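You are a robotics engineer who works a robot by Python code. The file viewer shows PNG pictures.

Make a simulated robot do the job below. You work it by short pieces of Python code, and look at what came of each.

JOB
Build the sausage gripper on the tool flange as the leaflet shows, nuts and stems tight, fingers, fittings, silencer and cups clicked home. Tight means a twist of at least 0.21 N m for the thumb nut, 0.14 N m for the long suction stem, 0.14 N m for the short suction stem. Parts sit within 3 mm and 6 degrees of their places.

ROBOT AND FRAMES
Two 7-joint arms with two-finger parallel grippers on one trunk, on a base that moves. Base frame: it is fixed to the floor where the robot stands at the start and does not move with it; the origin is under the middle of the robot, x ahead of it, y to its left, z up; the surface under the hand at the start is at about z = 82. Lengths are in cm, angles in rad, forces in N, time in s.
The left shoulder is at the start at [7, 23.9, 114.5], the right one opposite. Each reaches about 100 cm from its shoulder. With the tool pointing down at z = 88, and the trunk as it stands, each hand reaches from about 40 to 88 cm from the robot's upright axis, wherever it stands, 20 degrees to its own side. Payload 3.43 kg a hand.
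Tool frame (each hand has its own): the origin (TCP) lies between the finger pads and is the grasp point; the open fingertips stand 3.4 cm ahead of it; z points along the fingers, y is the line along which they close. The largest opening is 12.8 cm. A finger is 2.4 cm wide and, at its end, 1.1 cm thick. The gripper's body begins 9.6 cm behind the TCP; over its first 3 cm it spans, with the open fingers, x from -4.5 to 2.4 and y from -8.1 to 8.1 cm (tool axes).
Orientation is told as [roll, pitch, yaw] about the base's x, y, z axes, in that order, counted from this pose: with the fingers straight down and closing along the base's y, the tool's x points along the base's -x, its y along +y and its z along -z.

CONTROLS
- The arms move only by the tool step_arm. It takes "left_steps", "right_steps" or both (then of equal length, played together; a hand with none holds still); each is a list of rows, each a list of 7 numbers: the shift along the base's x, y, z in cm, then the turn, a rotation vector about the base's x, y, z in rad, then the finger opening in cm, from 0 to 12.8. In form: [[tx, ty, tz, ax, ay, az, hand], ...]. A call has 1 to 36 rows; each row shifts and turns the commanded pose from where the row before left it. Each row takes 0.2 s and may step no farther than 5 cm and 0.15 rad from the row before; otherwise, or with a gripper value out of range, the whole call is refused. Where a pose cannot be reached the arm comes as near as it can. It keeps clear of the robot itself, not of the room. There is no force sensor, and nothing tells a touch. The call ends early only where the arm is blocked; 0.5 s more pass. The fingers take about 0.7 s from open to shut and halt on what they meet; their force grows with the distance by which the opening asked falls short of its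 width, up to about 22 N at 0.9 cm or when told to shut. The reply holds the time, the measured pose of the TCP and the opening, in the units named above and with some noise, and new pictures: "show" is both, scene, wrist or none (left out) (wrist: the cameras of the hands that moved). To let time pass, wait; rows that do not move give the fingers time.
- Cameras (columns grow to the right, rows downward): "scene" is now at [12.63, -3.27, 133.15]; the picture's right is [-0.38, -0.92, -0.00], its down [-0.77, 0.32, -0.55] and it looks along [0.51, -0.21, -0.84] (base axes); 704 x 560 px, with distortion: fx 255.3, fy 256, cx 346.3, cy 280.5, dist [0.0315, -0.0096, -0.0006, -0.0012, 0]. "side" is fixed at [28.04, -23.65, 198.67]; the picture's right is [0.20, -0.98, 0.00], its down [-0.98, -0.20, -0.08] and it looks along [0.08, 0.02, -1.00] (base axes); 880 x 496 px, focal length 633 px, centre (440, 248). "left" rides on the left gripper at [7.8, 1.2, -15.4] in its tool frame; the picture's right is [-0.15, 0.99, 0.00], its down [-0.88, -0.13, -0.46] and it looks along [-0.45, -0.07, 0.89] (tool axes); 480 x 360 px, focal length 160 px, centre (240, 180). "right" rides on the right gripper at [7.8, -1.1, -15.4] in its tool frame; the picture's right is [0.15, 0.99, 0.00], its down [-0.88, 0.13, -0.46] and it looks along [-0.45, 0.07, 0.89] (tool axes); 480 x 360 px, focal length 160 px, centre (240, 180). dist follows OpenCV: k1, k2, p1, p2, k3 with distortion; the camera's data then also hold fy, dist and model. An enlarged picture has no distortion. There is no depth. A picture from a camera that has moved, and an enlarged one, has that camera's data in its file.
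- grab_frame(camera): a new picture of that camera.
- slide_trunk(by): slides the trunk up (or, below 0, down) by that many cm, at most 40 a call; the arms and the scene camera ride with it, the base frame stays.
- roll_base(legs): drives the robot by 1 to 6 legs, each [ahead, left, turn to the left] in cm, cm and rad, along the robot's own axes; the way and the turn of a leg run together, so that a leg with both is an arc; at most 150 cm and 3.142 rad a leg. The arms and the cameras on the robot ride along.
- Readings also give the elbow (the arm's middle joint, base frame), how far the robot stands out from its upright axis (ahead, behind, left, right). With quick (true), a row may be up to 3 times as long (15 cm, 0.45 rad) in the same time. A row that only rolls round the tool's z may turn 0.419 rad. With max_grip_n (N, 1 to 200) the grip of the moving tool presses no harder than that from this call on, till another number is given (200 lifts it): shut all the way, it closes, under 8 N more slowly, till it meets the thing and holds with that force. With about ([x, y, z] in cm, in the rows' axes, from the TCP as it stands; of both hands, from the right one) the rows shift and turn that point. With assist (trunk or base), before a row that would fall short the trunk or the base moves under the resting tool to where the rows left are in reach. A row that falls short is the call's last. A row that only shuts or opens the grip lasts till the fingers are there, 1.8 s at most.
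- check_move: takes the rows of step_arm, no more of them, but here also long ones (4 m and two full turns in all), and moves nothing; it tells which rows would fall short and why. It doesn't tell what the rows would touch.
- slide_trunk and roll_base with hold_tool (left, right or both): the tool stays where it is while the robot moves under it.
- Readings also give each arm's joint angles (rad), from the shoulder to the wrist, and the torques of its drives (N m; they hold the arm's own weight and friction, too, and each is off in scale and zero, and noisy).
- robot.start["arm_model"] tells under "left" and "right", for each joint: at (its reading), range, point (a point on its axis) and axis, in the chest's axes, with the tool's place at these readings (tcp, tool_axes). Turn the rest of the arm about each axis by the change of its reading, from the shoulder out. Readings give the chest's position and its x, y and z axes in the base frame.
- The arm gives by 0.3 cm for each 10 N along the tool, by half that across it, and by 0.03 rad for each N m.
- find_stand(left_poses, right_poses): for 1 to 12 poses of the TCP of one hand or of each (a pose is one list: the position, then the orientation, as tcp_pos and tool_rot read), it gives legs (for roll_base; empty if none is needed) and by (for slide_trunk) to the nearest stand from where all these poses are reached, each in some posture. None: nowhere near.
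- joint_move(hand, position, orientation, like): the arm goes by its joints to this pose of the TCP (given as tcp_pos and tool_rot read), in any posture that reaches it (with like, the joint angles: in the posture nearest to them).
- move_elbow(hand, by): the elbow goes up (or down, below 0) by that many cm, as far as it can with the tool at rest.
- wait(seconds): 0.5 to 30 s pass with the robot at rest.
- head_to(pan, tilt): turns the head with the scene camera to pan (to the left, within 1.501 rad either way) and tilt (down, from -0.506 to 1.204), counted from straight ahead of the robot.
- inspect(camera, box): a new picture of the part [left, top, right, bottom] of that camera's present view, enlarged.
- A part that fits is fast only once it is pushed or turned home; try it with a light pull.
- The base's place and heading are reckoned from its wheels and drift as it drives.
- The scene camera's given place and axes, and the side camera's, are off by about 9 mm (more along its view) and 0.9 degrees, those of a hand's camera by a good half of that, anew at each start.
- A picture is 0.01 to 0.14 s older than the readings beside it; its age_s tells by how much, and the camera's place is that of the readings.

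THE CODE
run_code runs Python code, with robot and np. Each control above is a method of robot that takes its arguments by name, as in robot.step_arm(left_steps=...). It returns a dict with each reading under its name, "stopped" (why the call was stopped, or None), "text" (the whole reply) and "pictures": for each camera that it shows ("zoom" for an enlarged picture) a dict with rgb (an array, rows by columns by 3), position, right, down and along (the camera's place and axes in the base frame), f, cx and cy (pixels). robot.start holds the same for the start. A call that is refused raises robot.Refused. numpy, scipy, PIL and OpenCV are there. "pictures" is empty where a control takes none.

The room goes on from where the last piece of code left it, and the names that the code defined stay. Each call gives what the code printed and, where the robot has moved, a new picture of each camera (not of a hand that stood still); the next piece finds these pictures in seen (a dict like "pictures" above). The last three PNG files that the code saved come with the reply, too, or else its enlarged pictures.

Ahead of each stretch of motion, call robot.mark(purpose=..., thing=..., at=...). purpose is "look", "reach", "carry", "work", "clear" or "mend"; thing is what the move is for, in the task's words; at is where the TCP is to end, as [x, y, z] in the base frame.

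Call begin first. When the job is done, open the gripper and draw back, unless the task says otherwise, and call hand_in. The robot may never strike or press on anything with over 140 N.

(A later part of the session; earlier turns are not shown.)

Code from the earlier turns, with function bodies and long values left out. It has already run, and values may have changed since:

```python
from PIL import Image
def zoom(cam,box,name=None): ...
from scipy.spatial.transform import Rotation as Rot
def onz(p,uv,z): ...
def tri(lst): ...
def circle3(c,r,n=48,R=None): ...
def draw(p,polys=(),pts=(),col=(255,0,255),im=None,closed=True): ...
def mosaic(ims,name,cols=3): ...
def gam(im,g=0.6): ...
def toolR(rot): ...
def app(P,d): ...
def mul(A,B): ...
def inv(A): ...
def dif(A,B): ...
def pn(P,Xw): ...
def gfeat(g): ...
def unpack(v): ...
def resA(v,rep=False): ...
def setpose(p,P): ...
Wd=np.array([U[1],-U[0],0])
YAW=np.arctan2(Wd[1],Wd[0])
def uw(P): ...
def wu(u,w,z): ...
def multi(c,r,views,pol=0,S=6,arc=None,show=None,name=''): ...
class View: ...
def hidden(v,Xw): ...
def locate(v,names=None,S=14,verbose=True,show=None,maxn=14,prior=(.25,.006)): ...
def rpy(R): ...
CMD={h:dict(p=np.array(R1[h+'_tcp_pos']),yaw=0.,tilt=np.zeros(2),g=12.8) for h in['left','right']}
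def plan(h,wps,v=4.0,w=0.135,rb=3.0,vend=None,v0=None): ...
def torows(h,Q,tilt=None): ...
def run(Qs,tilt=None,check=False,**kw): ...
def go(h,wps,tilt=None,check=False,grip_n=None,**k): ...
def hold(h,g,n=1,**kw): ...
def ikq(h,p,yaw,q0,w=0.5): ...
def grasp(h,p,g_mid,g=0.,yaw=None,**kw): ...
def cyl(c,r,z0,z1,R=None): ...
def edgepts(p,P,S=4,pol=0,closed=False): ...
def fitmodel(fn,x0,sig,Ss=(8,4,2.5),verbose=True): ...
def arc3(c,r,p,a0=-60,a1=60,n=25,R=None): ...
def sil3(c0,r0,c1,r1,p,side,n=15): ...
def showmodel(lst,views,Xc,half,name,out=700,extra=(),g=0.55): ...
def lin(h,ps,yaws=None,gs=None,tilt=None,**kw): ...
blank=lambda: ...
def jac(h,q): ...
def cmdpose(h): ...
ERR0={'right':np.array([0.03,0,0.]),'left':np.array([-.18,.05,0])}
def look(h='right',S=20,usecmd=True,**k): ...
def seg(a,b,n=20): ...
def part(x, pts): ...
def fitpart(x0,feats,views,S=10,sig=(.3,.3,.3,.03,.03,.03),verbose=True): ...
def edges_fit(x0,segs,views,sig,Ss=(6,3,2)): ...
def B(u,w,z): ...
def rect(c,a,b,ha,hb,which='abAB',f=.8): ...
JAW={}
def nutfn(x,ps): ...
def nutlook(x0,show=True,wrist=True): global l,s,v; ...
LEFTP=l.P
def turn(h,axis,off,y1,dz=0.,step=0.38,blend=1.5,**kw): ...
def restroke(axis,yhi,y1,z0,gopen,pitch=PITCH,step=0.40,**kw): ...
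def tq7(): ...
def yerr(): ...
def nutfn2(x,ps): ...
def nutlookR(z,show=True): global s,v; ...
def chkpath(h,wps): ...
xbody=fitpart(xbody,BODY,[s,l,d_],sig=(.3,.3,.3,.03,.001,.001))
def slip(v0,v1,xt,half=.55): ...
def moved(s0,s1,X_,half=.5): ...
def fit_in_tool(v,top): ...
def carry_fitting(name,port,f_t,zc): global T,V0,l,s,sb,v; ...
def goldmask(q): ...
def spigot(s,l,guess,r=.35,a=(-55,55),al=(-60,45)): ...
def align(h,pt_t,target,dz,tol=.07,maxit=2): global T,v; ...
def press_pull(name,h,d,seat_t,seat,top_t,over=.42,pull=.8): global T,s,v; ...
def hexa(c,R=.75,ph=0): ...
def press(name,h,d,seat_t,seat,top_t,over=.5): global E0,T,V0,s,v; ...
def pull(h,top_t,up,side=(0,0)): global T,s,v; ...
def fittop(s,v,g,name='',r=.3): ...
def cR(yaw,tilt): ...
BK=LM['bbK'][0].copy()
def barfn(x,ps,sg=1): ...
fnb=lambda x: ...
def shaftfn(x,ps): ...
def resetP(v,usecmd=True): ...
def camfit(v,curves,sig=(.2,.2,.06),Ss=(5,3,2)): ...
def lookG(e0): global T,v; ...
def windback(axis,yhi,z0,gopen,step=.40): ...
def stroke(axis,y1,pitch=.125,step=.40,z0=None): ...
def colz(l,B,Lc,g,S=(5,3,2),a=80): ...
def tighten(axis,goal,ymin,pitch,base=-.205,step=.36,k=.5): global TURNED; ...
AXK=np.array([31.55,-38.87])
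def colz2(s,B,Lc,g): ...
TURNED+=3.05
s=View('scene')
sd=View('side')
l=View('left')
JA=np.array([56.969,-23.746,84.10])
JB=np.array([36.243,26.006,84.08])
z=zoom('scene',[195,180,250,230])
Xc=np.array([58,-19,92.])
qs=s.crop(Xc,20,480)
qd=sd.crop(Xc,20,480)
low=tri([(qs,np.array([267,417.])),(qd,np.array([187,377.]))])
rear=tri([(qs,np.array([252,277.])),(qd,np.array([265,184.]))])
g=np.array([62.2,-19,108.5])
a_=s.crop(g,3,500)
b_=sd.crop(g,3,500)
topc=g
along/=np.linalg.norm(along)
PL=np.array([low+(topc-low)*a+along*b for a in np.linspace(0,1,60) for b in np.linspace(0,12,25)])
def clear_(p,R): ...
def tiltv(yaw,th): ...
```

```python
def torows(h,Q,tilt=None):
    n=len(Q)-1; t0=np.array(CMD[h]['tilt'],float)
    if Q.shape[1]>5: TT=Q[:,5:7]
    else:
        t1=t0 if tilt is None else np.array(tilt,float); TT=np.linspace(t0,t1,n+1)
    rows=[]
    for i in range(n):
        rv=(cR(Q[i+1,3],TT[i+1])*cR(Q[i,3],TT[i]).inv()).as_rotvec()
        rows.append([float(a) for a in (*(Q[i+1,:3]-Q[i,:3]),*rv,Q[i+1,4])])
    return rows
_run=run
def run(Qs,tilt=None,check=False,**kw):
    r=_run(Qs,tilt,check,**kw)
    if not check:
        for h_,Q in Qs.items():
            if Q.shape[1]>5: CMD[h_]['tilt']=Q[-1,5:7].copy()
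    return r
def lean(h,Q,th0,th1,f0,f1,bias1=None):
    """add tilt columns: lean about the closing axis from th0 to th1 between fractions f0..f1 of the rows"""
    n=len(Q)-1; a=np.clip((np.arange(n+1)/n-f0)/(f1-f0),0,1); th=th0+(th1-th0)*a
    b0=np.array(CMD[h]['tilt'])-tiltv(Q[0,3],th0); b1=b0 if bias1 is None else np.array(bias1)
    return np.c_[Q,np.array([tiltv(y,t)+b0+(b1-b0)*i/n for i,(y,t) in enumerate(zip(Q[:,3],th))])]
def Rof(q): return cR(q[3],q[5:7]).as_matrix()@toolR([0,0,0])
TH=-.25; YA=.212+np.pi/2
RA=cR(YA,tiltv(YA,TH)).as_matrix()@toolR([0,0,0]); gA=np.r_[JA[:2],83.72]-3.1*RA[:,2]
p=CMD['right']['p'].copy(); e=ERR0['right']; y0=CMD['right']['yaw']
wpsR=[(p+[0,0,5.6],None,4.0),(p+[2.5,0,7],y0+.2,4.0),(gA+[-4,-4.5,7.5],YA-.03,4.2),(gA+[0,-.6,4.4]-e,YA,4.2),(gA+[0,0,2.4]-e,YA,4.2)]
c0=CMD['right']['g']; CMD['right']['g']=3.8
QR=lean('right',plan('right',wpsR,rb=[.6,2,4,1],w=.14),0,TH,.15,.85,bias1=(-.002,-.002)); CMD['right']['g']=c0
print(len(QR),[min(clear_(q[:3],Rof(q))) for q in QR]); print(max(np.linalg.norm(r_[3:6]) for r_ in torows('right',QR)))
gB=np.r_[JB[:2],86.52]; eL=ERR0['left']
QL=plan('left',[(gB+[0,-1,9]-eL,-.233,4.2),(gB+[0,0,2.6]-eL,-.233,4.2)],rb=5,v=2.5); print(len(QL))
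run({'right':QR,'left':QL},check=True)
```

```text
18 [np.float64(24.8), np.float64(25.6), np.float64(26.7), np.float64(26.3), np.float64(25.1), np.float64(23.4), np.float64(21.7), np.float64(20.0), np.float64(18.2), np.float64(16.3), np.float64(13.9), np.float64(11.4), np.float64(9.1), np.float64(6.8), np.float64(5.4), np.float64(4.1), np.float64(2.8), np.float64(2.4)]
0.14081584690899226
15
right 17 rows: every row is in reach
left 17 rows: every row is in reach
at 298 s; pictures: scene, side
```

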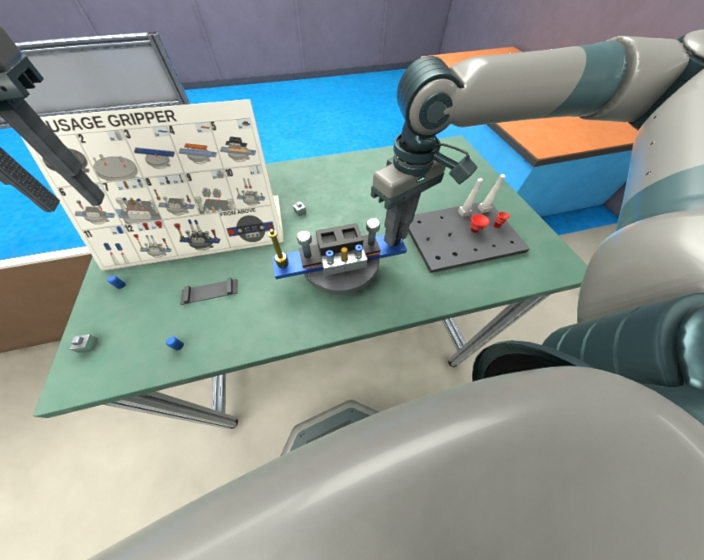

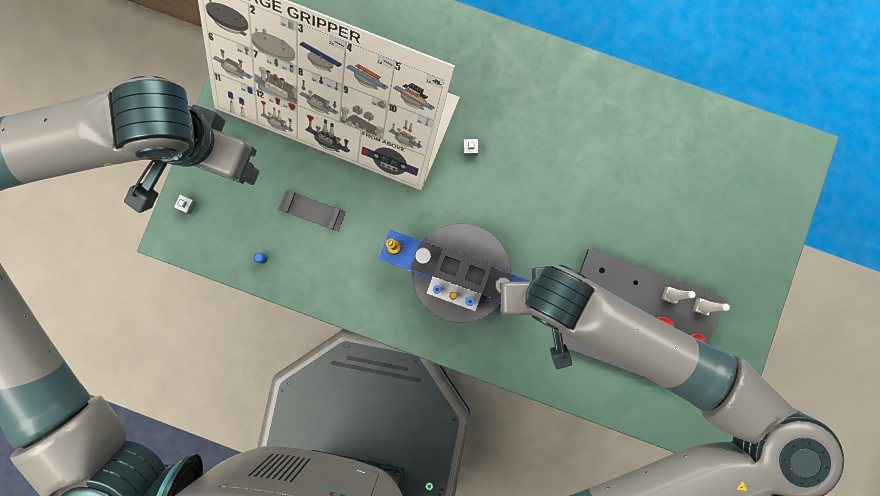

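```python
_tr=torows
def torows(h,Q,tilt=None):
    R_=_tr(h,Q,tilt)
    for r_ in R_: r_[6]=min(max(r_[6],0.),12.8)
    return R_
robot.mark(purpose='clear',thing='short suction stem',at=[float(a) for a in p+[0,0,6]])
hold('right',3.8)
robot.mark(purpose='reach',thing='the two jaws',at=[float(a) for a in QR[-1,:3]])
run({'right':QR,'left':QL})
s=View('scene'); locate(s)
v=look('right'); l=look('left')
g=BK+[0,0,4.99]; colz2(s,BK,4.99,0)
showmodel([],[s,v],JA,4,'a.png',640,extra=[circle3(JA,.1)]); showmodel([],[s,l],JB,4,'b.png',640,extra=[circle3(JB,.1)]); pass
```

```text
right t 298.5 rows 1 cmd [ 31.55  -38.87   93.039   0.19    3.8  ] read-cmd [-0.06   0.01  -0.069] rot [0.0, -0.001, 0.195] grip 3.86 
  q [1.772, 1.054, -1.71, 2.328, 1.662, -1.527, 1.068] tq [16.28, -3.44, 5.83, -1.85, 0.18, -0.19, -0.22] chest [-12.4, -10.3, 113.41]
right t 303.4 rows 17 cmd [ 57.1   -24.496  89.124   1.783   4.2     0.242   0.051] read-cmd [ 0.19   0.246 -0.114] rot [0.005, -0.244, 1.784] grip 4.19 
  q [1.522, 0.52, -1.553, 1.353, 1.735, -1.414, -0.969] tq [26.89, -0.4, 7.11, -0.74, 0.23, 0.05, -0.2] chest [-12.3, -10.1, 114.56]
left t 303.4 rows 17 cmd [36.463 25.956 89.1   -0.233  4.2  ] read-cmd [-0.403  0.194 -0.01 ] rot [-0.002, -0.001, -0.234] grip 4.18 
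  q [1.588, 1.173, -1.641, 2.14, -1.597, 1.52, -2.409] tq [14.48, -1.72, 9.34, 1.09, -0.05, -0.03, 0.04] chest [-12.3, -10.1, 114.56]
scene loc [-0.027  0.012 -0.004] [ 0.191  0.175 -0.476] capA:0.1 capB:0.6 cupB:0.6 rh1:0.1 rh2:0.1 nutL:0.1 nutR:0.5 rhG:0.1
right too few landmarks []
right TCP [ 57.13  -24.496  89.124] uw [ 5.634 22.988  1.693] err [ 0.03  0.   -0.  ] tilt/yaw err [   5.    -244.       1.204]
left too few landmarks ['capB']
left TCP [36.243 26.006 89.12 ] uw [52.207 -5.608  1.689] err [-0.22  0.05  0.02] tilt/yaw err [-2. -1. -1.]
fit [ 0.019 -0.024] +- [0.01  0.009] med res [0.17, 0.31]
at 303 s; pictures: scene, right, left, side, a.png, b.png
```

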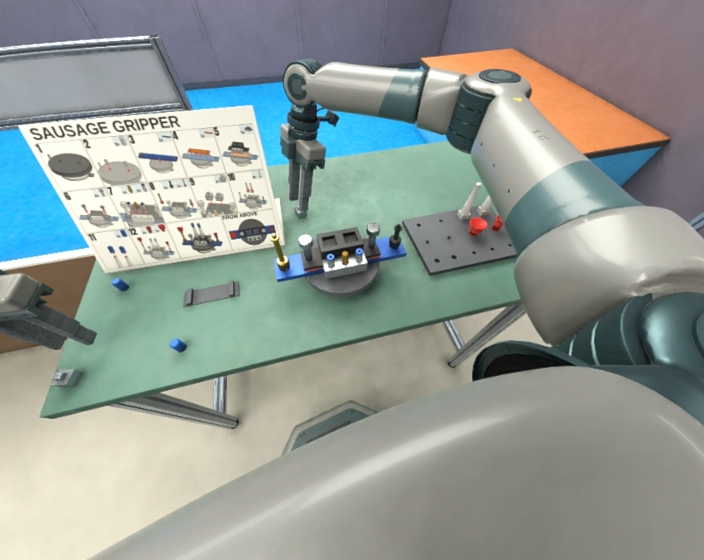

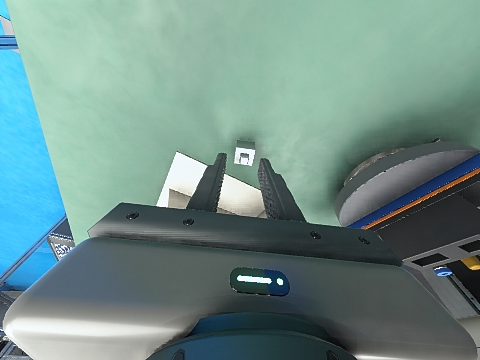

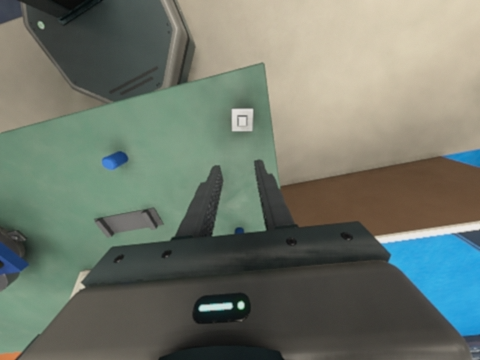

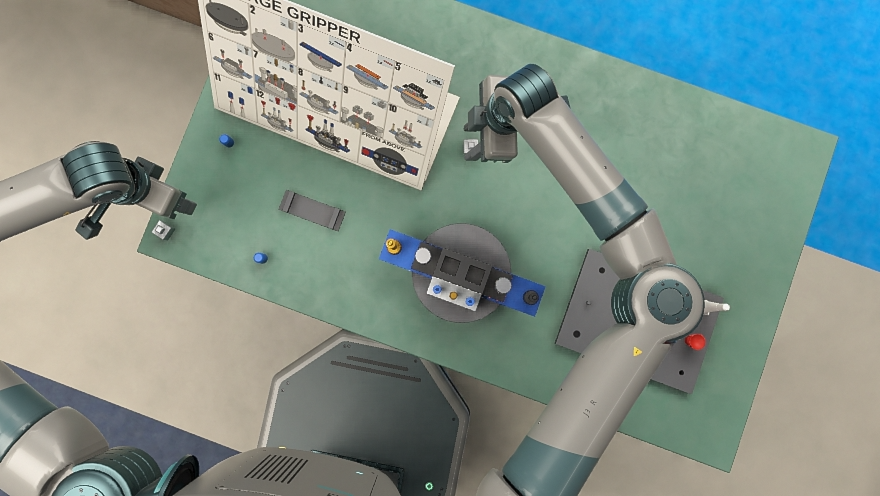

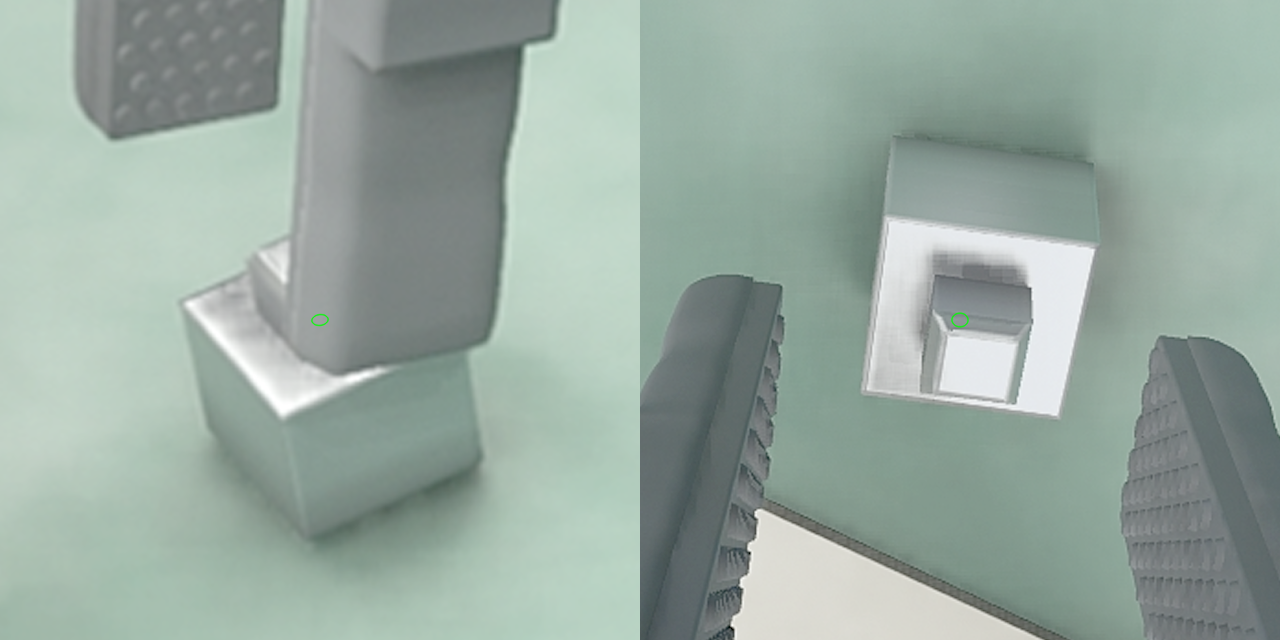

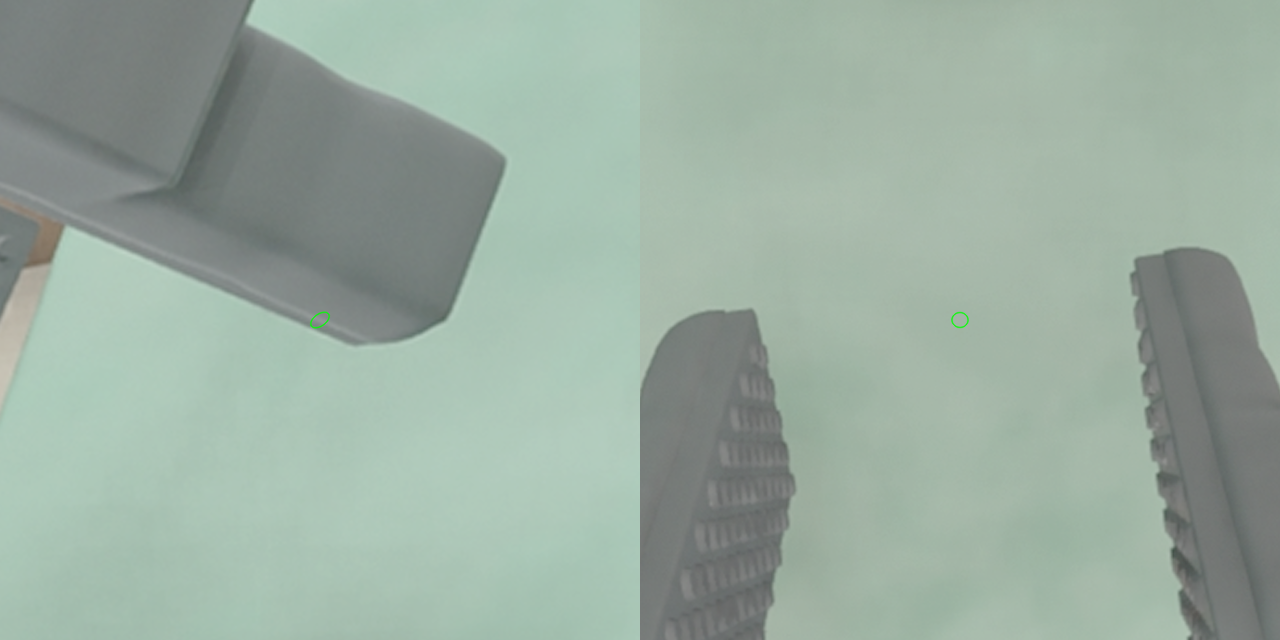

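```python
print(QL[:,:3].round(1).tolist())
sd=View('side')
JB2=np.array(onz(l.raw|dict(position=l.P[0],right=l.P[1][:,0],down=l.P[1][:,1],along=l.P[1][:,2]),np.array([242.5,120.]),84.08)).reshape(3); print(JB2)
def sq(c,yaw,hf,f=.8):
    a=np.array([np.cos(yaw),np.sin(yaw),0]); b=np.array([-a[1],a[0],0]); return rect(np.array(c),a,b,hf,hf,f=f)
showmodel([(vv.p,e_) for vv in (s,sd,l) for e_ in sq(JB2,-.1,1.28)],[s,sd,l],JB2,5,'a.png',640); pass
```

```text
[[41.0, 9.0, 111.0], [40.7, 10.1, 109.9], [40.2, 11.7, 108.4], [39.7, 13.4, 106.7], [39.3, 15.1, 105.1], [38.8, 16.8, 103.5], [38.3, 18.4, 101.8], [37.8, 20.1, 100.2], [37.4, 21.8, 98.6], [36.9, 23.3, 96.8], [36.6, 24.6, 94.9], [36.5, 25.3, 93.0], [36.5, 25.6, 91.3], [36.5, 25.8, 90.0], [36.5, 26.0, 89.1]]
[30.83 28.71 84.08]
at 303 s; pictures: a.png
```

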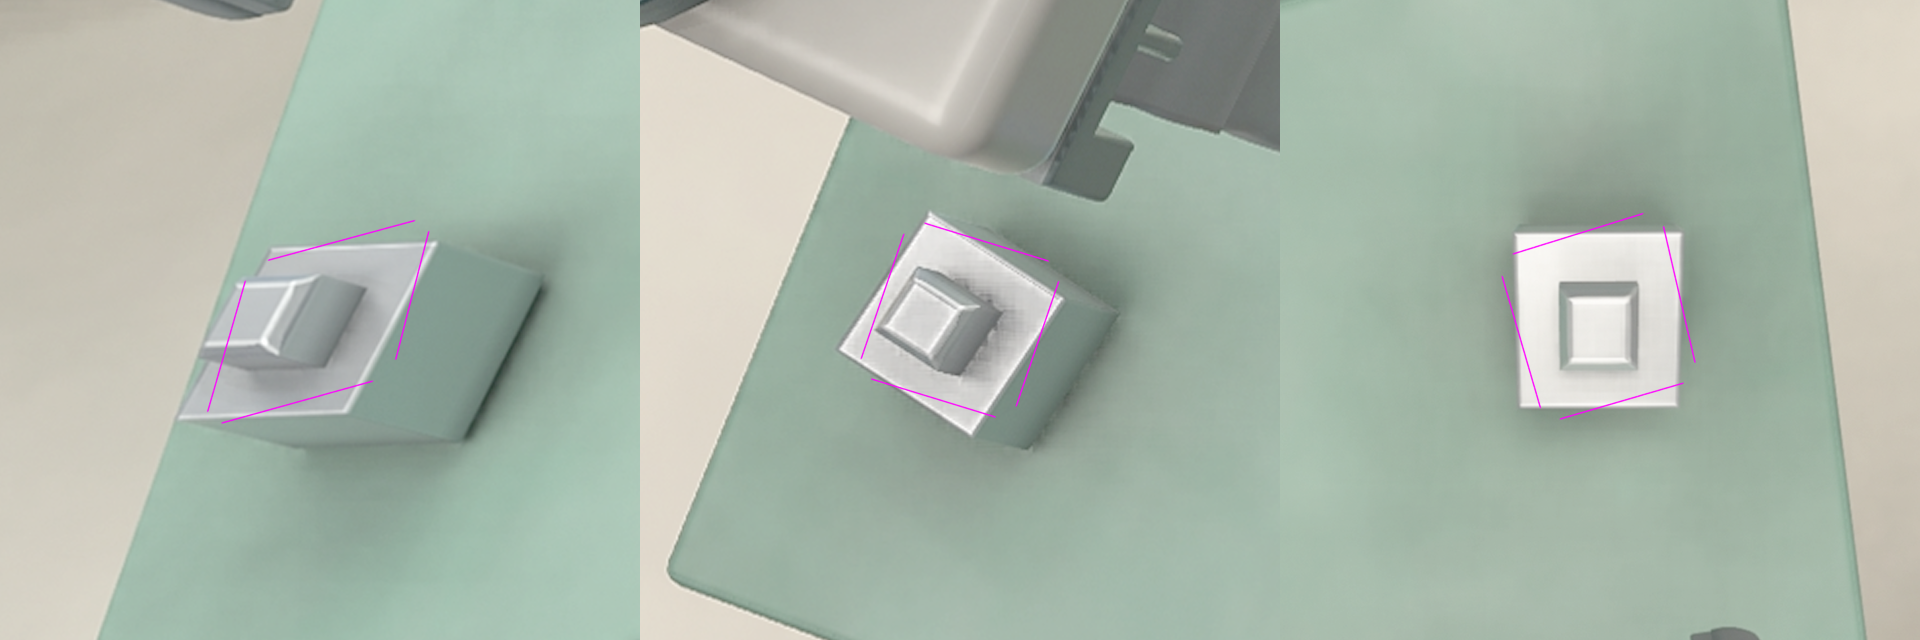

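```python
def jawfn(x,ps,hf=1.29):
    return [(p,e_) for p in ps for e_ in sq(x[:3],x[3],hf,f=.75)]
def jawfit(vs,x0,sig=(.3,.3,.01,.1),Ss=(10,5,3,2),sel=None):
    for vv in vs: vv.around(np.array(x0[:3]),2.6)
    ps=[vv.p for vv in vs]
    f=(lambda x:jawfn(x,ps)) if sel is None else (lambda x:[jawfn(x,ps)[i] for i in sel])
    return fitmodel(f,x0,sig,Ss),f
xB,fB=jawfit([l],[30.83,28.71,84.08,-.38]); xBw,_=jawfit([s,sd],xB,Ss=(6,3,2))
xA,fA=jawfit([v],[56.72,-23.75,84.1,.212],Ss=(8,4,2),sel=[0,1,2])
mosaic(showmodel(fB(xB),[l],xB[:3],2.5,None,600)+showmodel(jawfn(xA,[v.p]),[v],xA[:3],2.5,None,600),'a.png')
```

```text
fit [30.9   28.675 83.748 -0.373] +- [0.007 0.009 0.063 0.006] med res [0.36, 0.54, 0.61, 0.63]
fit [30.758 28.873 84.022 -0.37 ] +- [0.006 0.008 0.01  0.004] med res [0.14, 0.2, 0.08, 0.34, 0.38, 0.69, 0.27, 1.9]
fit [ 56.663 -23.575  83.718   0.203] +- [0.009 0.023 0.041 0.005] med res [0.11, 0.24, 0.39]
at 303 s; pictures: a.png
```

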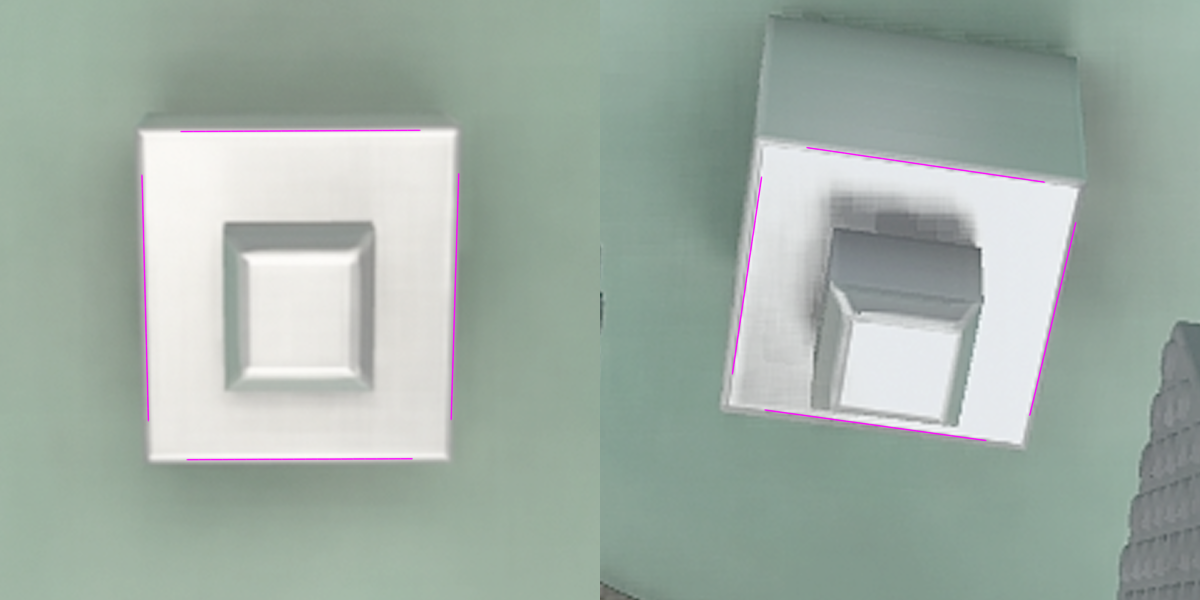

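```python
def jawfit(vs,x0,z,Ss=(8,4,2.5,2),sel=None):
    """x: x,y,yaw,half"""
    for vv in vs: vv.around(np.r_[x0[:2],z],2.6)
    ps=[vv.p for vv in vs]
    def f(x):
        o=[(p,e_) for p in ps for e_ in sq([x[0],x[1],z],x[2],x[3],f=.75)]
        return o if sel is None else [o[i] for i in sel]
    return fitmodel(f,x0,(.3,.3,.1,.05),Ss),f
xB,fB=jawfit([l],[30.88,28.68,-.373,1.27],84.1)
xA,fA=jawfit([v],[56.70,-23.8,.205,1.27],84.1,sel=[0,1,2])
print('hand A err',np.r_[JA[:2]]-xA[:2],'hand B err vs head/side',xBw[:2]-xB[:2])
```

```text
fit [30.861 28.693 -0.373  1.27 ] +- [0.004 0.005 0.004 0.003] med res [0.3, 0.41, 0.38, 1.17]
fit [ 56.759 -23.81    0.212   1.253] +- [0.003 0.007 0.004 0.003] med res [0.18, 0.06, 0.47]
hand A err [0.21  0.064] hand B err vs head/side [-0.104  0.18 ]
at 303 s; pictures: none, as the robot has not moved
```

```python
JB=np.array([30.80,28.80,84.1]); eL=ERR0['left']
pA=gA-ERR0['right']+[-.2,-.1,.03]
cr=CMD['right']; QR=plan('right',[(pA+[0,0,.9],None,3.7),(pA,None,3.4)],v=1.0,v0=.6,vend=.3,rb=.5)
pB=np.r_[xB[:2],86.52]-eL
QL=plan('left',[(pB+[1.5,-.6,2.7],-.34,4.2),(pB+[0,0,2.2],-.373,4.2)],v=2,rb=1.5)
print(len(QR),len(QL))
robot.mark(purpose='mend',thing='the jaw that had shifted on the table',at=[float(a) for a in QL[-1,:3]])
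run({'right':QR,'left':QL})
robot.mark(purpose='reach',thing='right jaw',at=[float(a) for a in pA])
hold('right',0)
s=View('scene'); locate(s,verbose=False)
v=View('right'); resetP(v); l=View('left'); resetP(l)
xB,fB=jawfit([l],xB,84.1)
xA,fA=jawfit([v],[56.97-.2,-23.75-.1,.212,1.26],84.1,sel=[2,3]) 
mosaic(showmodel(fB(xB),[l],np.r_[xB[:2],84.1],3,None,600)+showmodel(fA(xA),[v,s],JA,3,None,600),'a.png')
```

```text
6 6
right t 305.2 rows 5 cmd [ 56.9   -24.596  86.754   1.783   3.4  ] read-cmd [-0.03   0.016 -0.164] rot [-0.001, -0.242, 1.783] grip 3.42 
  q [1.51, 0.529, -1.588, 1.365, 1.726, -1.37, -0.972] tq [27.25, -0.85, 7.12, -0.73, 0.3, -0.08, -0.19] chest [-12.37, -10.09, 114.34]
left t 305.2 rows 5 cmd [31.081 28.643 88.7   -0.373  4.2  ] read-cmd [-0.321  0.297  0.2  ] rot [0.002, -0.003, -0.374] grip 4.18 
  q [1.583, 1.318, -1.637, 2.271, -1.611, 1.524, -2.56] tq [11.06, -1.57, 9.29, 1.07, -0.05, 0.12, 0.07] chest [-12.37, -10.09, 114.34]
right t 305.8 rows 1 cmd [ 56.9   -24.596  86.754   1.783   0.   ] read-cmd [-0.07   0.006 -0.124] rot [-0.005, -0.249, 1.784] grip 2.51 
  q [1.508, 0.532, -1.585, 1.37, 1.726, -1.365, -0.972] tq [26.07, -0.14, 7.09, -0.46, 0.39, -0.01, -0.28] chest [-12.38, -10.1, 114.35]
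fit [30.733 28.647 -0.376  1.273] +- [0.003 0.003 0.004 0.002] med res [0.27, 0.28, 0.25, 0.27]
fit [ 56.74  -23.654   0.218   1.288] +- [0.303 0.066 0.006 0.004] med res [0.18, 1.0]
at 306 s; pictures: scene, right, left, side, a.png
```

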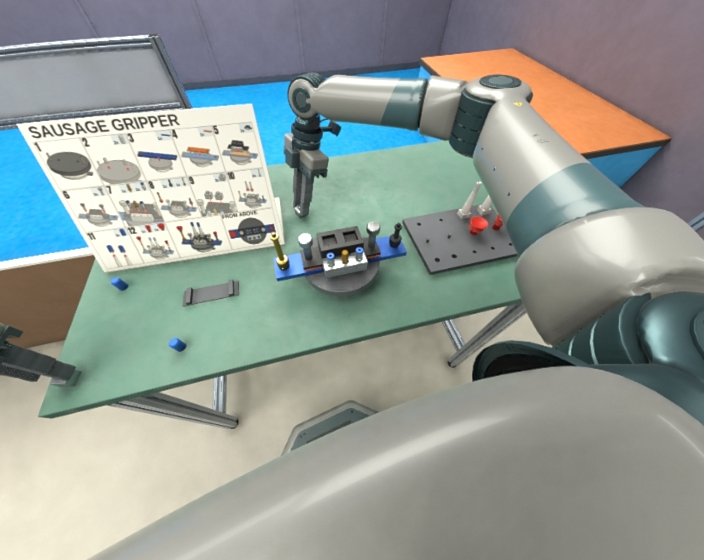

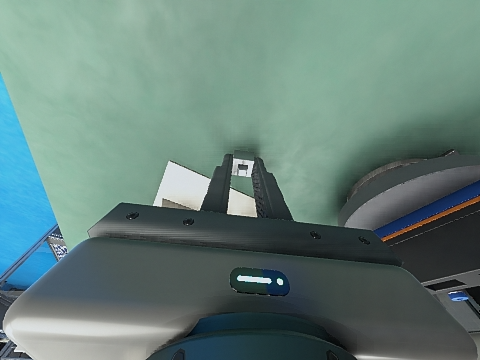

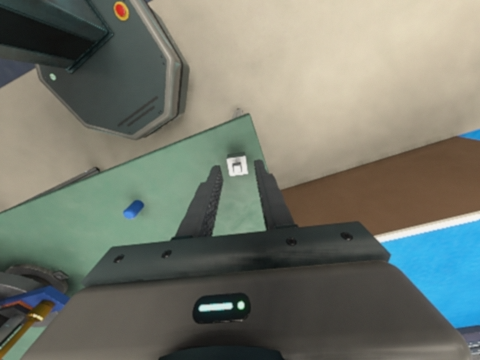

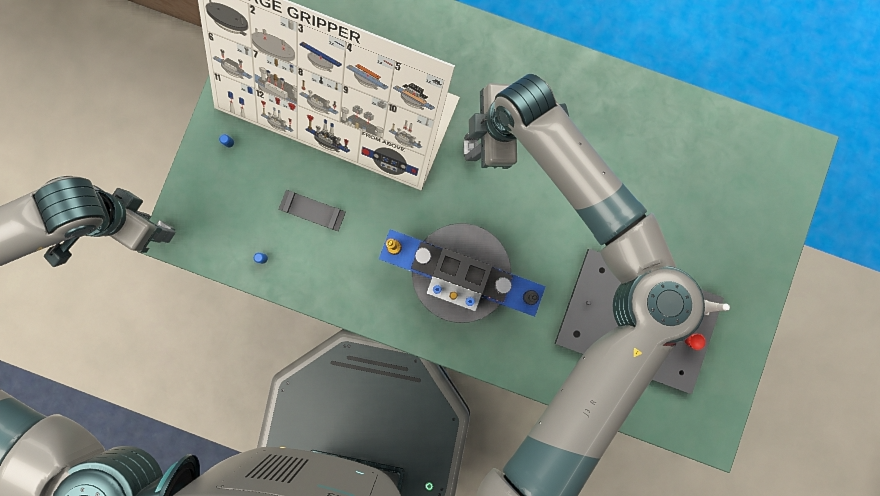

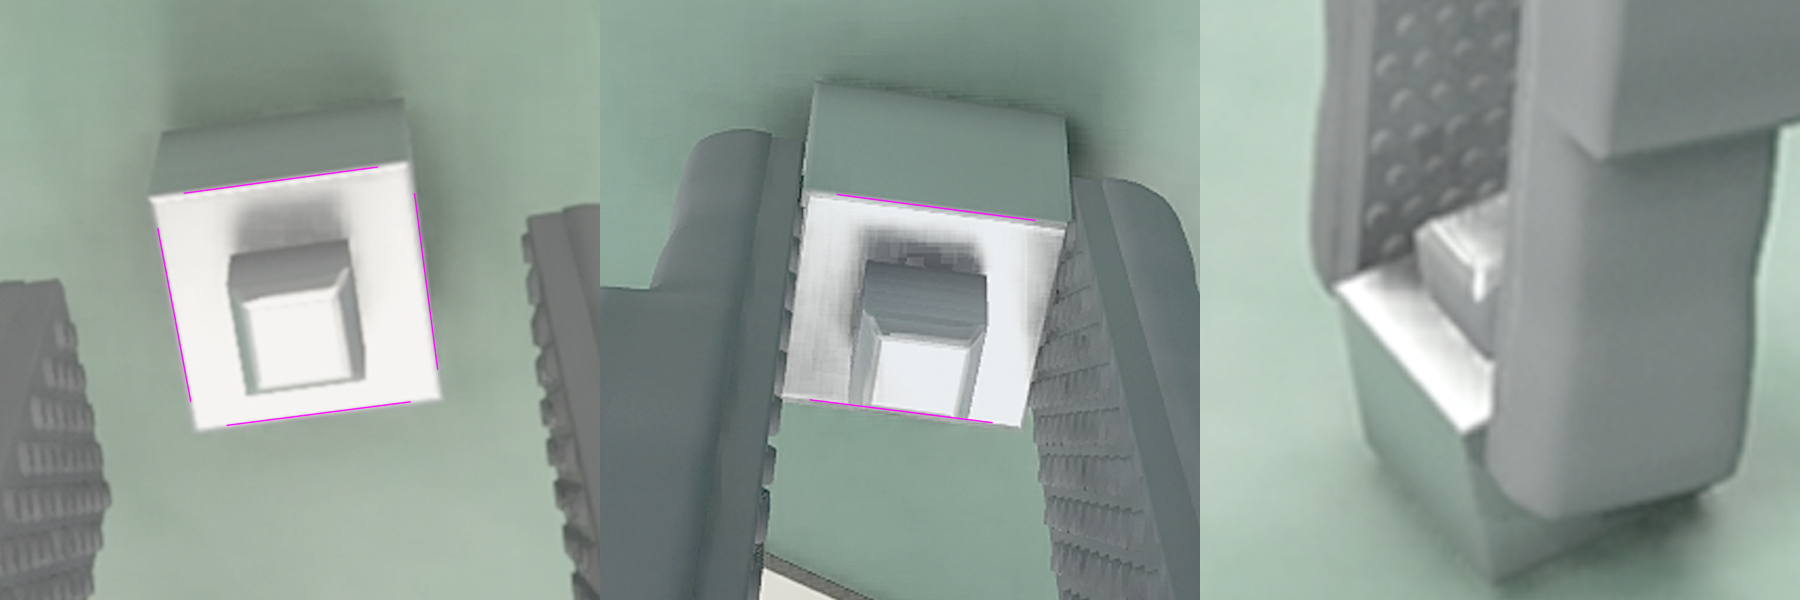

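```python
sd=View('side')
def pockfn(x,ps,which=((-2.2,'abAB'),(2.2,'abAB'))):
    o=[]
    for p in ps:
        for u0,wh in which:
            for e_ in rect(np.array([u0,0,5.0]),np.array([1.,0,0]),np.array([0,1.,0]),x[4],x[4],wh,f=.75): o.append((p,part(np.r_[x[:4],0,0],e_)))
    return o
cb=part(xbody,(0,0,5))[0]
for vv in (s,sd): vv.around(cb,5)
xp=fitmodel(lambda x:pockfn(x,[s.p,sd.p]),[*xbody[:4],1.375],[.1,.1,.1,.01,.03],Ss=(4,2.5,2)); print(xbody)
# jaw A in the tool: box edges in the hand camera
def boxedges(c,R,which):
    """c: centre of the top face, R: jaw axes; which: list of (a,b) corner pairs in half-units"""
    o=[]
    for a,b in which:
        a=np.array(a,float); b=np.array(b,float); o.append(c+seg(a+.12*(b-a),b-.12*(b-a))@R.T)
    return o
H=1.3
def nearE(sx,sy):
    # edges seen from the side (sx,sy): top near, bottom near, both near uprights, top far
    n=np.array([sx,sy,0.]); t=np.array([-sy,sx,0.]); z=np.array([0,0,-2.2])
    return [(1.27*n-H*t,1.27*n+H*t),(H*n-H*t+z,H*n+H*t+z),(H*n-H*t,H*n-H*t+z),(H*n+H*t,H*n+H*t+z),(-1.28*n-H*t,-1.28*n+H*t),(.6*n-.6*t+[0,0,.02],.6*n-.6*t+[0,0,.85]),(.6*n+.6*t+[0,0,.02],.6*n+.6*t+[0,0,.85])]
resetP(v); v.P=(v.P[0]-[0,0,.1],v.P[1]); v.around(JA,3); pv=v.p
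fj=lambda x:[(pv,e_) for e_ in boxedges(np.r_[x[:2],84.1],Rot.from_rotvec([0,0,x[2]]).as_matrix(),nearE(0,-1))]
xj=fitmodel(fj,[56.93,-23.68,.212],[.3,.3,.05],Ss=(8,4,2.5,2)); T=v.tool()
jA_t=(np.r_[xj[:2],84.1]-T[0])@T[1]; RjA_t=T[1].T@Rot.from_rotvec([0,0,xj[2]]).as_matrix(); print(jA_t)
mosaic(showmodel(pockfn(xp,[s.p,sd.p]),[s,sd],cb,5,None,640)+showmodel(fj(xj),[v],JA,3,None,640),'a.png')
```

```text
fit [0.051 0.07  1.55  0.002 1.379] +- [0.002 0.002 0.006 0.001 0.001] med res [0.08, 0.46, 0.32, 0.28, 0.18, 0.41, 0.43, 0.2, 0.26, 0.1, 0.04, 0.03, 0.22, 0.05, 0.06, 0.03]
[ 0.051  0.076  1.567  0.001  0.    -0.   ]
fit [ 56.76  -23.728   0.227] +- [0.005 0.004 0.005] med res [0.62, 0.67, 0.34, 0.32, 0.9, 0.18, 0.53]
[-0.228 -0.004  2.693]
at 306 s; pictures: a.png
```

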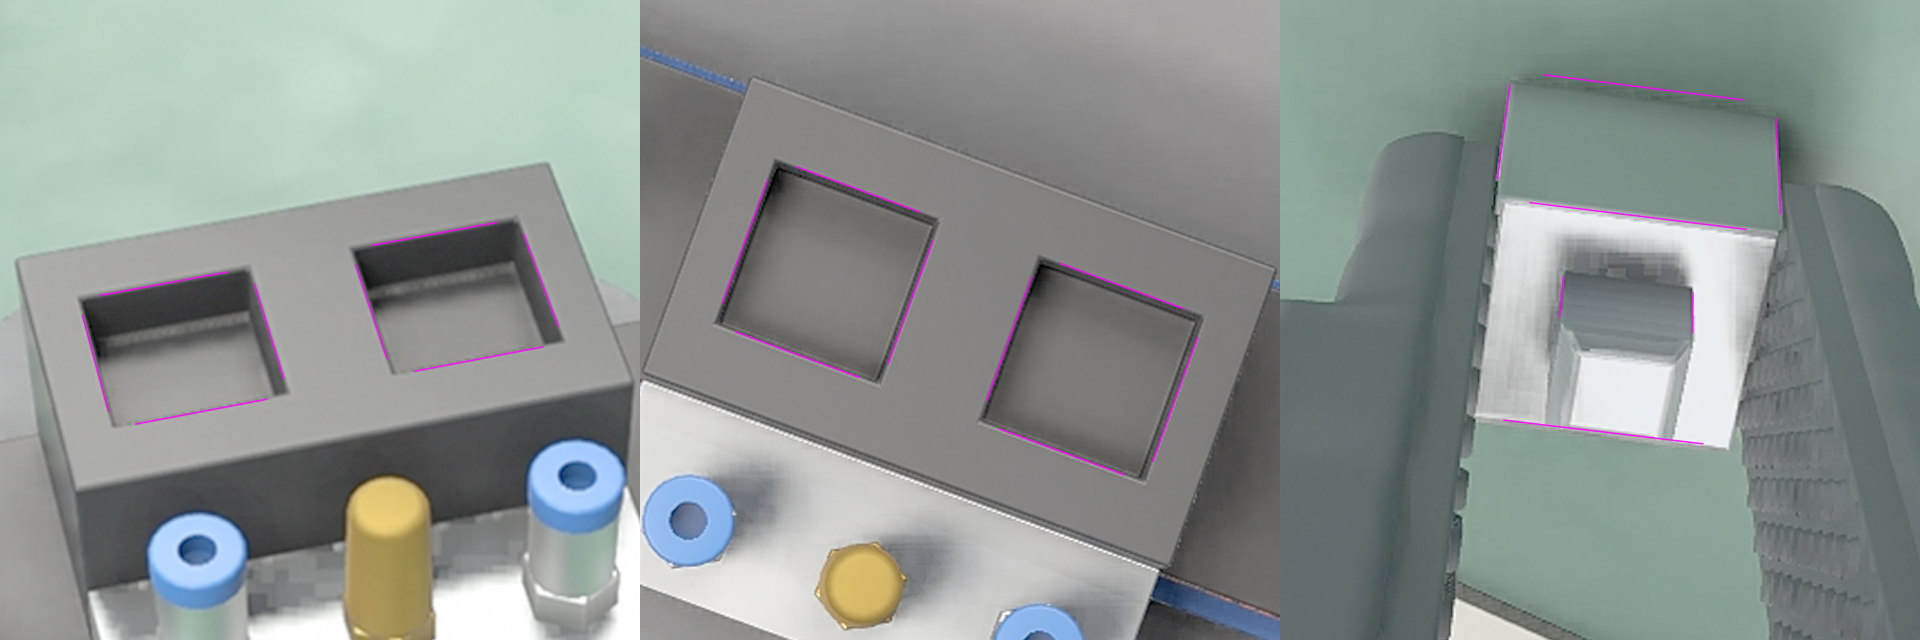

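```python
PKA=wu(.051-2.2,.066,6.56); PKB=wu(.051+2.2,.075,6.56); YP=YAW+np.pi/2+.002
RP=cR(YP,tiltv(YP,TH)).as_matrix()@toolR([0,0,0])
hov=PKA+[0,0,2.2+.6]-RP@jA_t-ERR0['right']
p=CMD['right']['p'].copy()
QR=plan('right',[(p+[0,-.2,2.5],None,None),(p+[-3,-3,9.5],YA-.08,None),(hov+5*Wd+[0,0,2.2],YP,None),(hov+[0,0,1.6],YP,None),(hov,YP,None)],rb=[1,4,3,1.2],v=3.2,v0=.9)
QR=lean('right',QR,TH,TH,0,1); print(len(QR),[min(clear_(q[:3],Rof(q))) for q in QR])
# left: down, shut, then away
pB=np.r_[xB[:2],86.5]-eL; cl=CMD['left']; yB=-.376
Q1=np.array([np.r_[cl['p'],cl['yaw'],4.2],np.r_[pB+[0,0,1.4],yB,3.9],np.r_[pB+[0,0,.6],yB,3.6],np.r_[pB+[0,0,.1],yB,3.4],np.r_[pB,yB,3.3],np.r_[pB,yB,3.1]]+[np.r_[pB,yB,0]]*4)
keep=dict(cl); cl.update(p=pB,yaw=yB,g=0.)
WAITL=wu(23,1,16.8)-eL
Q2=plan('left',[(pB+[0,0,3],None,None),(pB+[2,-10,15],-.3,None),(WAITL,YAW,None)],rb=[1.5,8],v0=.9); cl.update(keep)
QL=np.r_[Q1,Q2[1:]]; print(len(QL))
run({'right':QR,'left':QL},check=True)
robot.mark(purpose='carry',thing='the two jaws',at=[float(a) for a in hov])
run({'right':QR,'left':QL})
s=View('scene'); locate(s); v=look('right'); l=look('left'); T=v.tool()
jt=T[0]+T[1]@jA_t; print('jaw top off',uw(jt)-uw(PKA))
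Rj=T[1]@RjA_t
ex=[np.array([jt+Rj@np.array([a,b,z_]) for a,b in ((1.3,1.3),(1.3,-1.3),(-1.3,-1.3),(-1.3,1.3))]) for z_ in (0,-2.2)]
showmodel(pockfn(xp,[s.p,l.p,v.p]),[s,l,v],PKA+[0,0,1.5],3.5,'a.png',640,extra=ex); pass
```

```text
14 [np.float64(3.0), np.float64(2.8), np.float64(3.3), np.float64(4.9), np.float64(5.6), np.float64(7.1), np.float64(9.3), np.float64(11.2), np.float64(13.5), np.float64(16.0), np.float64(17.8), np.float64(19.0), np.float64(19.6), np.float64(19.2)]
24
right 23 rows: every row is in reach
left 23 rows: every row is in reach
right t 311.6 rows 23 cmd [ 33.096 -29.44   99.344   1.414   0.      0.245  -0.041] read-cmd [ 0.094 -0.08  -0.074] rot [-0.002, -0.253, 1.416] grip 2.51 
  q [1.737, 0.949, -1.515, 2.292, 1.78, -1.398, -0.066] tq [17.43, -3.18, 6.25, -3.1, 0.02, 0.09, -0.21] chest [-12.4, -10.42, 114.2]
left t 311.6 rows 23 cmd [ 38.379  -3.928 104.211  -0.158   0.   ] read-cmd [-0.229  0.088  0.179] rot [0.007, -0.004, -0.158] grip 2.53 
  q [1.85, 0.454, -1.532, 1.957, -1.286, 1.628, -1.785] tq [21.37, -1.19, 9.67, -1.56, -0.02, 0.12, -0.1] chest [-12.4, -10.42, 114.2]
scene loc [ 0.006 -0.006 -0.005] [ 0.014 -0.08  -0.303] capA:0.0 capB:0.4 cupB:0.5 cupS:0.6 rh1:0.1 rh2:0.2 nutL:0.2 nutR:0.4 rhG:0.2
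right loc [-0.028 -0.128  0.079] [ 1.768 -0.726 -1.772] rim:0.0 nutL:0.2
right TCP [ 33.173 -29.51   99.181] uw [-3.097  0.121 11.75 ] err [ 0.077 -0.069 -0.163] tilt/yaw err [  -3.999 -251.441    2.957]
left loc [ 0.053  0.048 -0.091] [-0.614  0.235  0.723] capA:0.2 capB:0.1 rh1:0.0 rh2:0.0
left TCP [ 38.185  -3.827 104.339] uw [23.054  1.018 16.908] err [-0.194  0.101  0.128] tilt/yaw err [ 7.45  -4.682 -0.067]
jaw top off [-0.057  0.065  2.639]
at 312 s; pictures: scene, right, left, side, a.png
```

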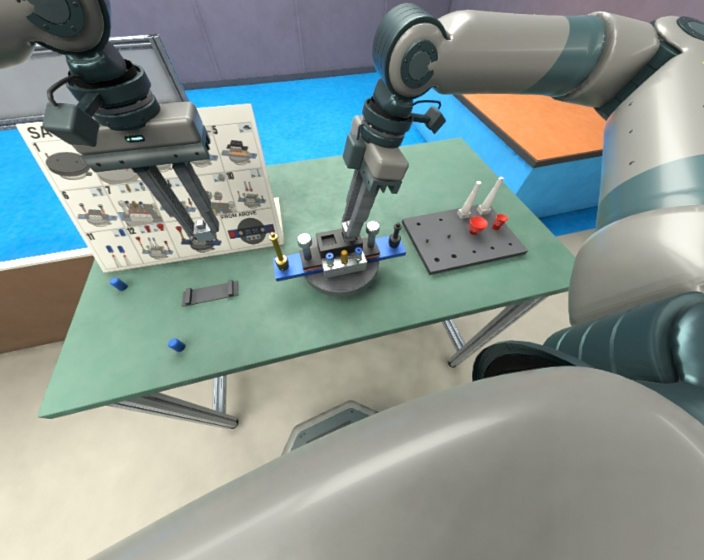

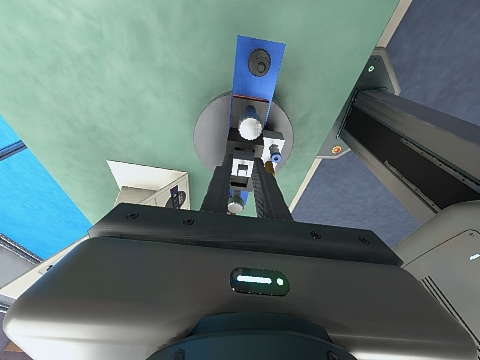

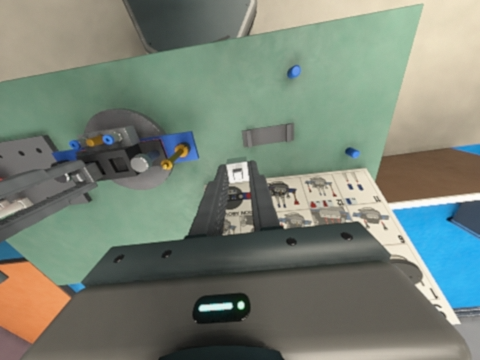

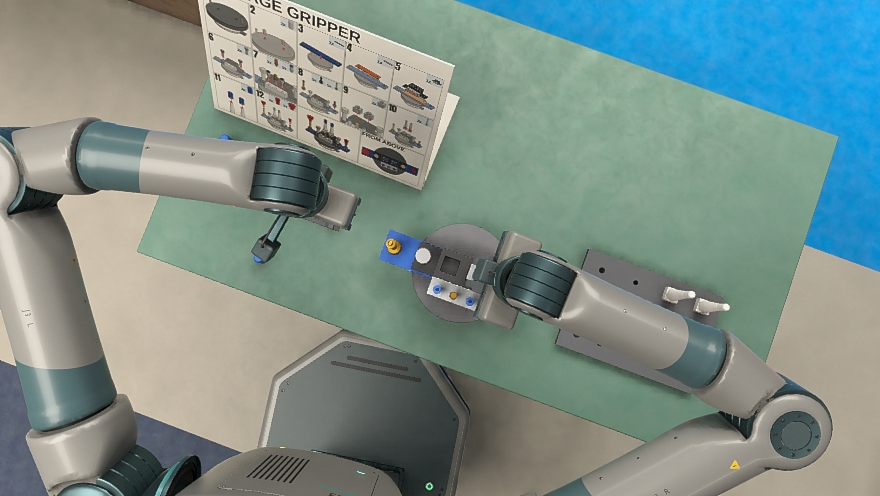

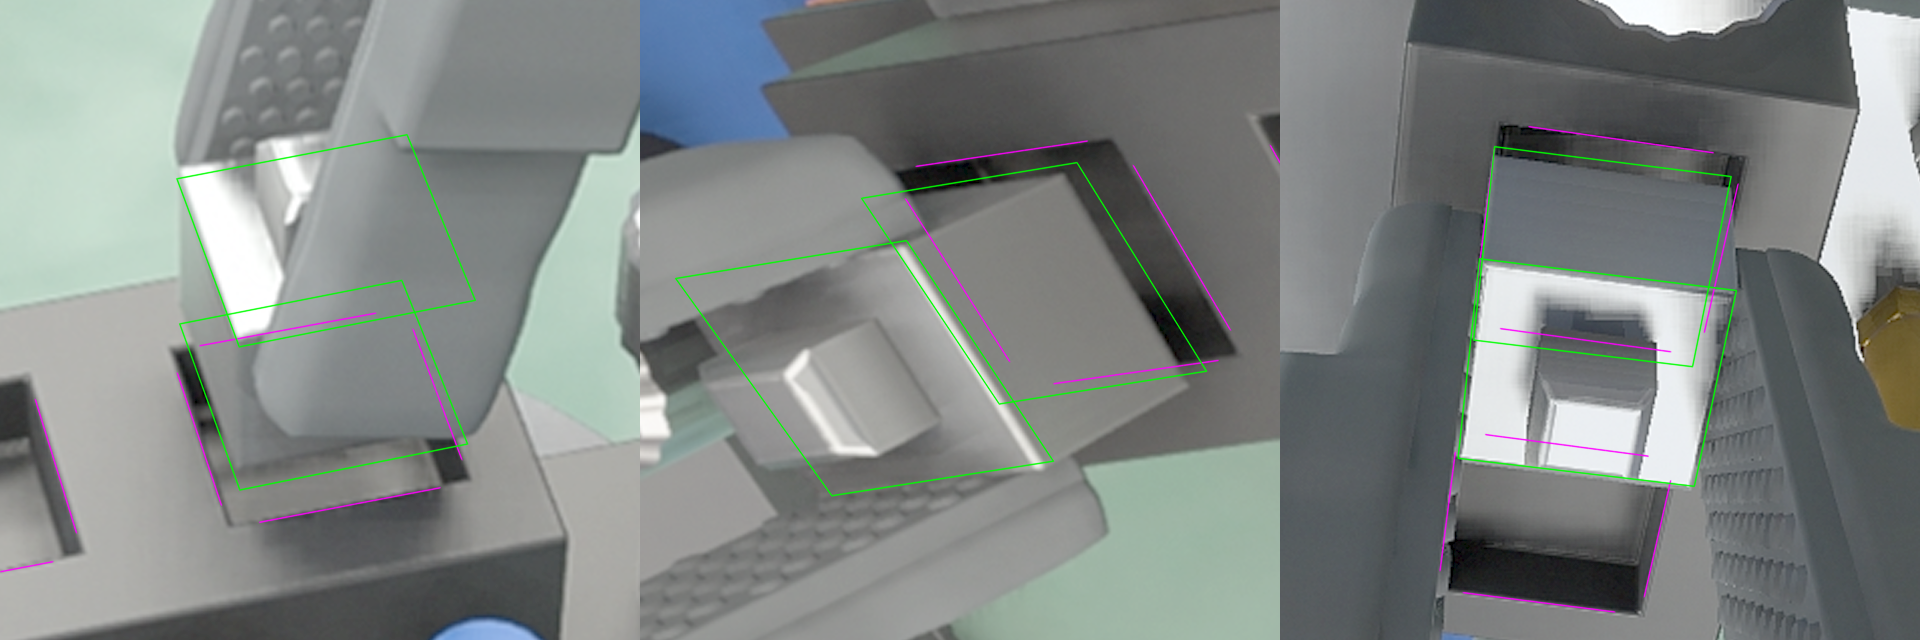

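```python
def jawview(x,spec):
    """x: u,w,z(top),yaw,rot about u,rot about w,visible height,half ; spec: list of (picture,[edge names])"""
    Hh=x[7]; zb=-x[6]; C={'pp':(Hh,Hh),'pm':(Hh,-Hh),'mp':(-Hh,Hh),'mm':(-Hh,-Hh)}; o=[]
    for p,names in spec:
        for n in names:
            k,a,b=(n.split(':')+[None])[:3]
            if k=='v': A,B_=np.r_[C[a],-.1],np.r_[C[a],zb+.1]; f=(.05,.95) if b is None else eval(b)
            else:
                a1,a2=a.split('-'); z_=0 if k=='t' else zb; A,B_=np.r_[C[a1],z_],np.r_[C[a2],z_]; f=(.1,.9) if b is None else eval(b)
            o.append((p,part(x[:6],seg(A+f[0]*(B_-A),A+f[1]*(B_-A)))))
    return o
for vv in (s,l,v): vv.around(PKA+[0,0,1.5],3.3)
# hand camera: refine its pose on the pockets and block
ex_=[e_ for p_,e_ in pockfn(xp,[None],((-2.2,'a'),(2.2,'AbB')))]
T=camfit(v,ex_,sig=(.1,.1,.1),Ss=(3,2.5,2))
spec=[(s.p,['t:pp-pm','b:pm-mm:(.1,.55)','v:pm:(.65,.95)']),(l.p,['b:pp-pm','v:pp','v:pm','t:pp-pm']),(v.p,['t:mm-mp','b:mm-mp','v:mm','v:mp','t:pp-pm'])]
x0=[*uw(jt),0,0,0,2.05,1.3]
xj=fitmodel(lambda x:jawview(x,spec),x0,[.2,.2,.2,.02,.01,.02,.2,.02],Ss=(6,3,2)); print('top off',xj[:3]-uw(PKA),'bottom off',uw(part(xj,(0,0,-2.2))[0])-uw(PKA))
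showmodel(jawview(xj,spec)+[(v.p,e_) for e_ in ex_],[s,l,v],PKA+[0,0,1.5],3.0,'a.png',640); pass
```

```text
fit [-0.005 -0.     0.003] +- [0.014 0.005 0.019] med res [0.21, 0.11, 0.24, 0.66]
right TCP uw [-3.102  0.121 11.753] err [ 0.075 -0.074 -0.159]
fit [-2.214  0.14   9.298  0.004 -0.01  -0.015  2.056  1.3  ] +- [0.002 0.004 0.004 0.002 0.003 0.002 0.007 0.002] med res [0.32, 0.71, 0.35, 0.33, 0.5, 0.1, 0.05, 0.16, 0.43, 0.29, 0.16, 0.38]
top off [-0.065  0.074  2.738] bottom off [-0.098  0.096  0.539]
at 312 s; pictures: a.png
```

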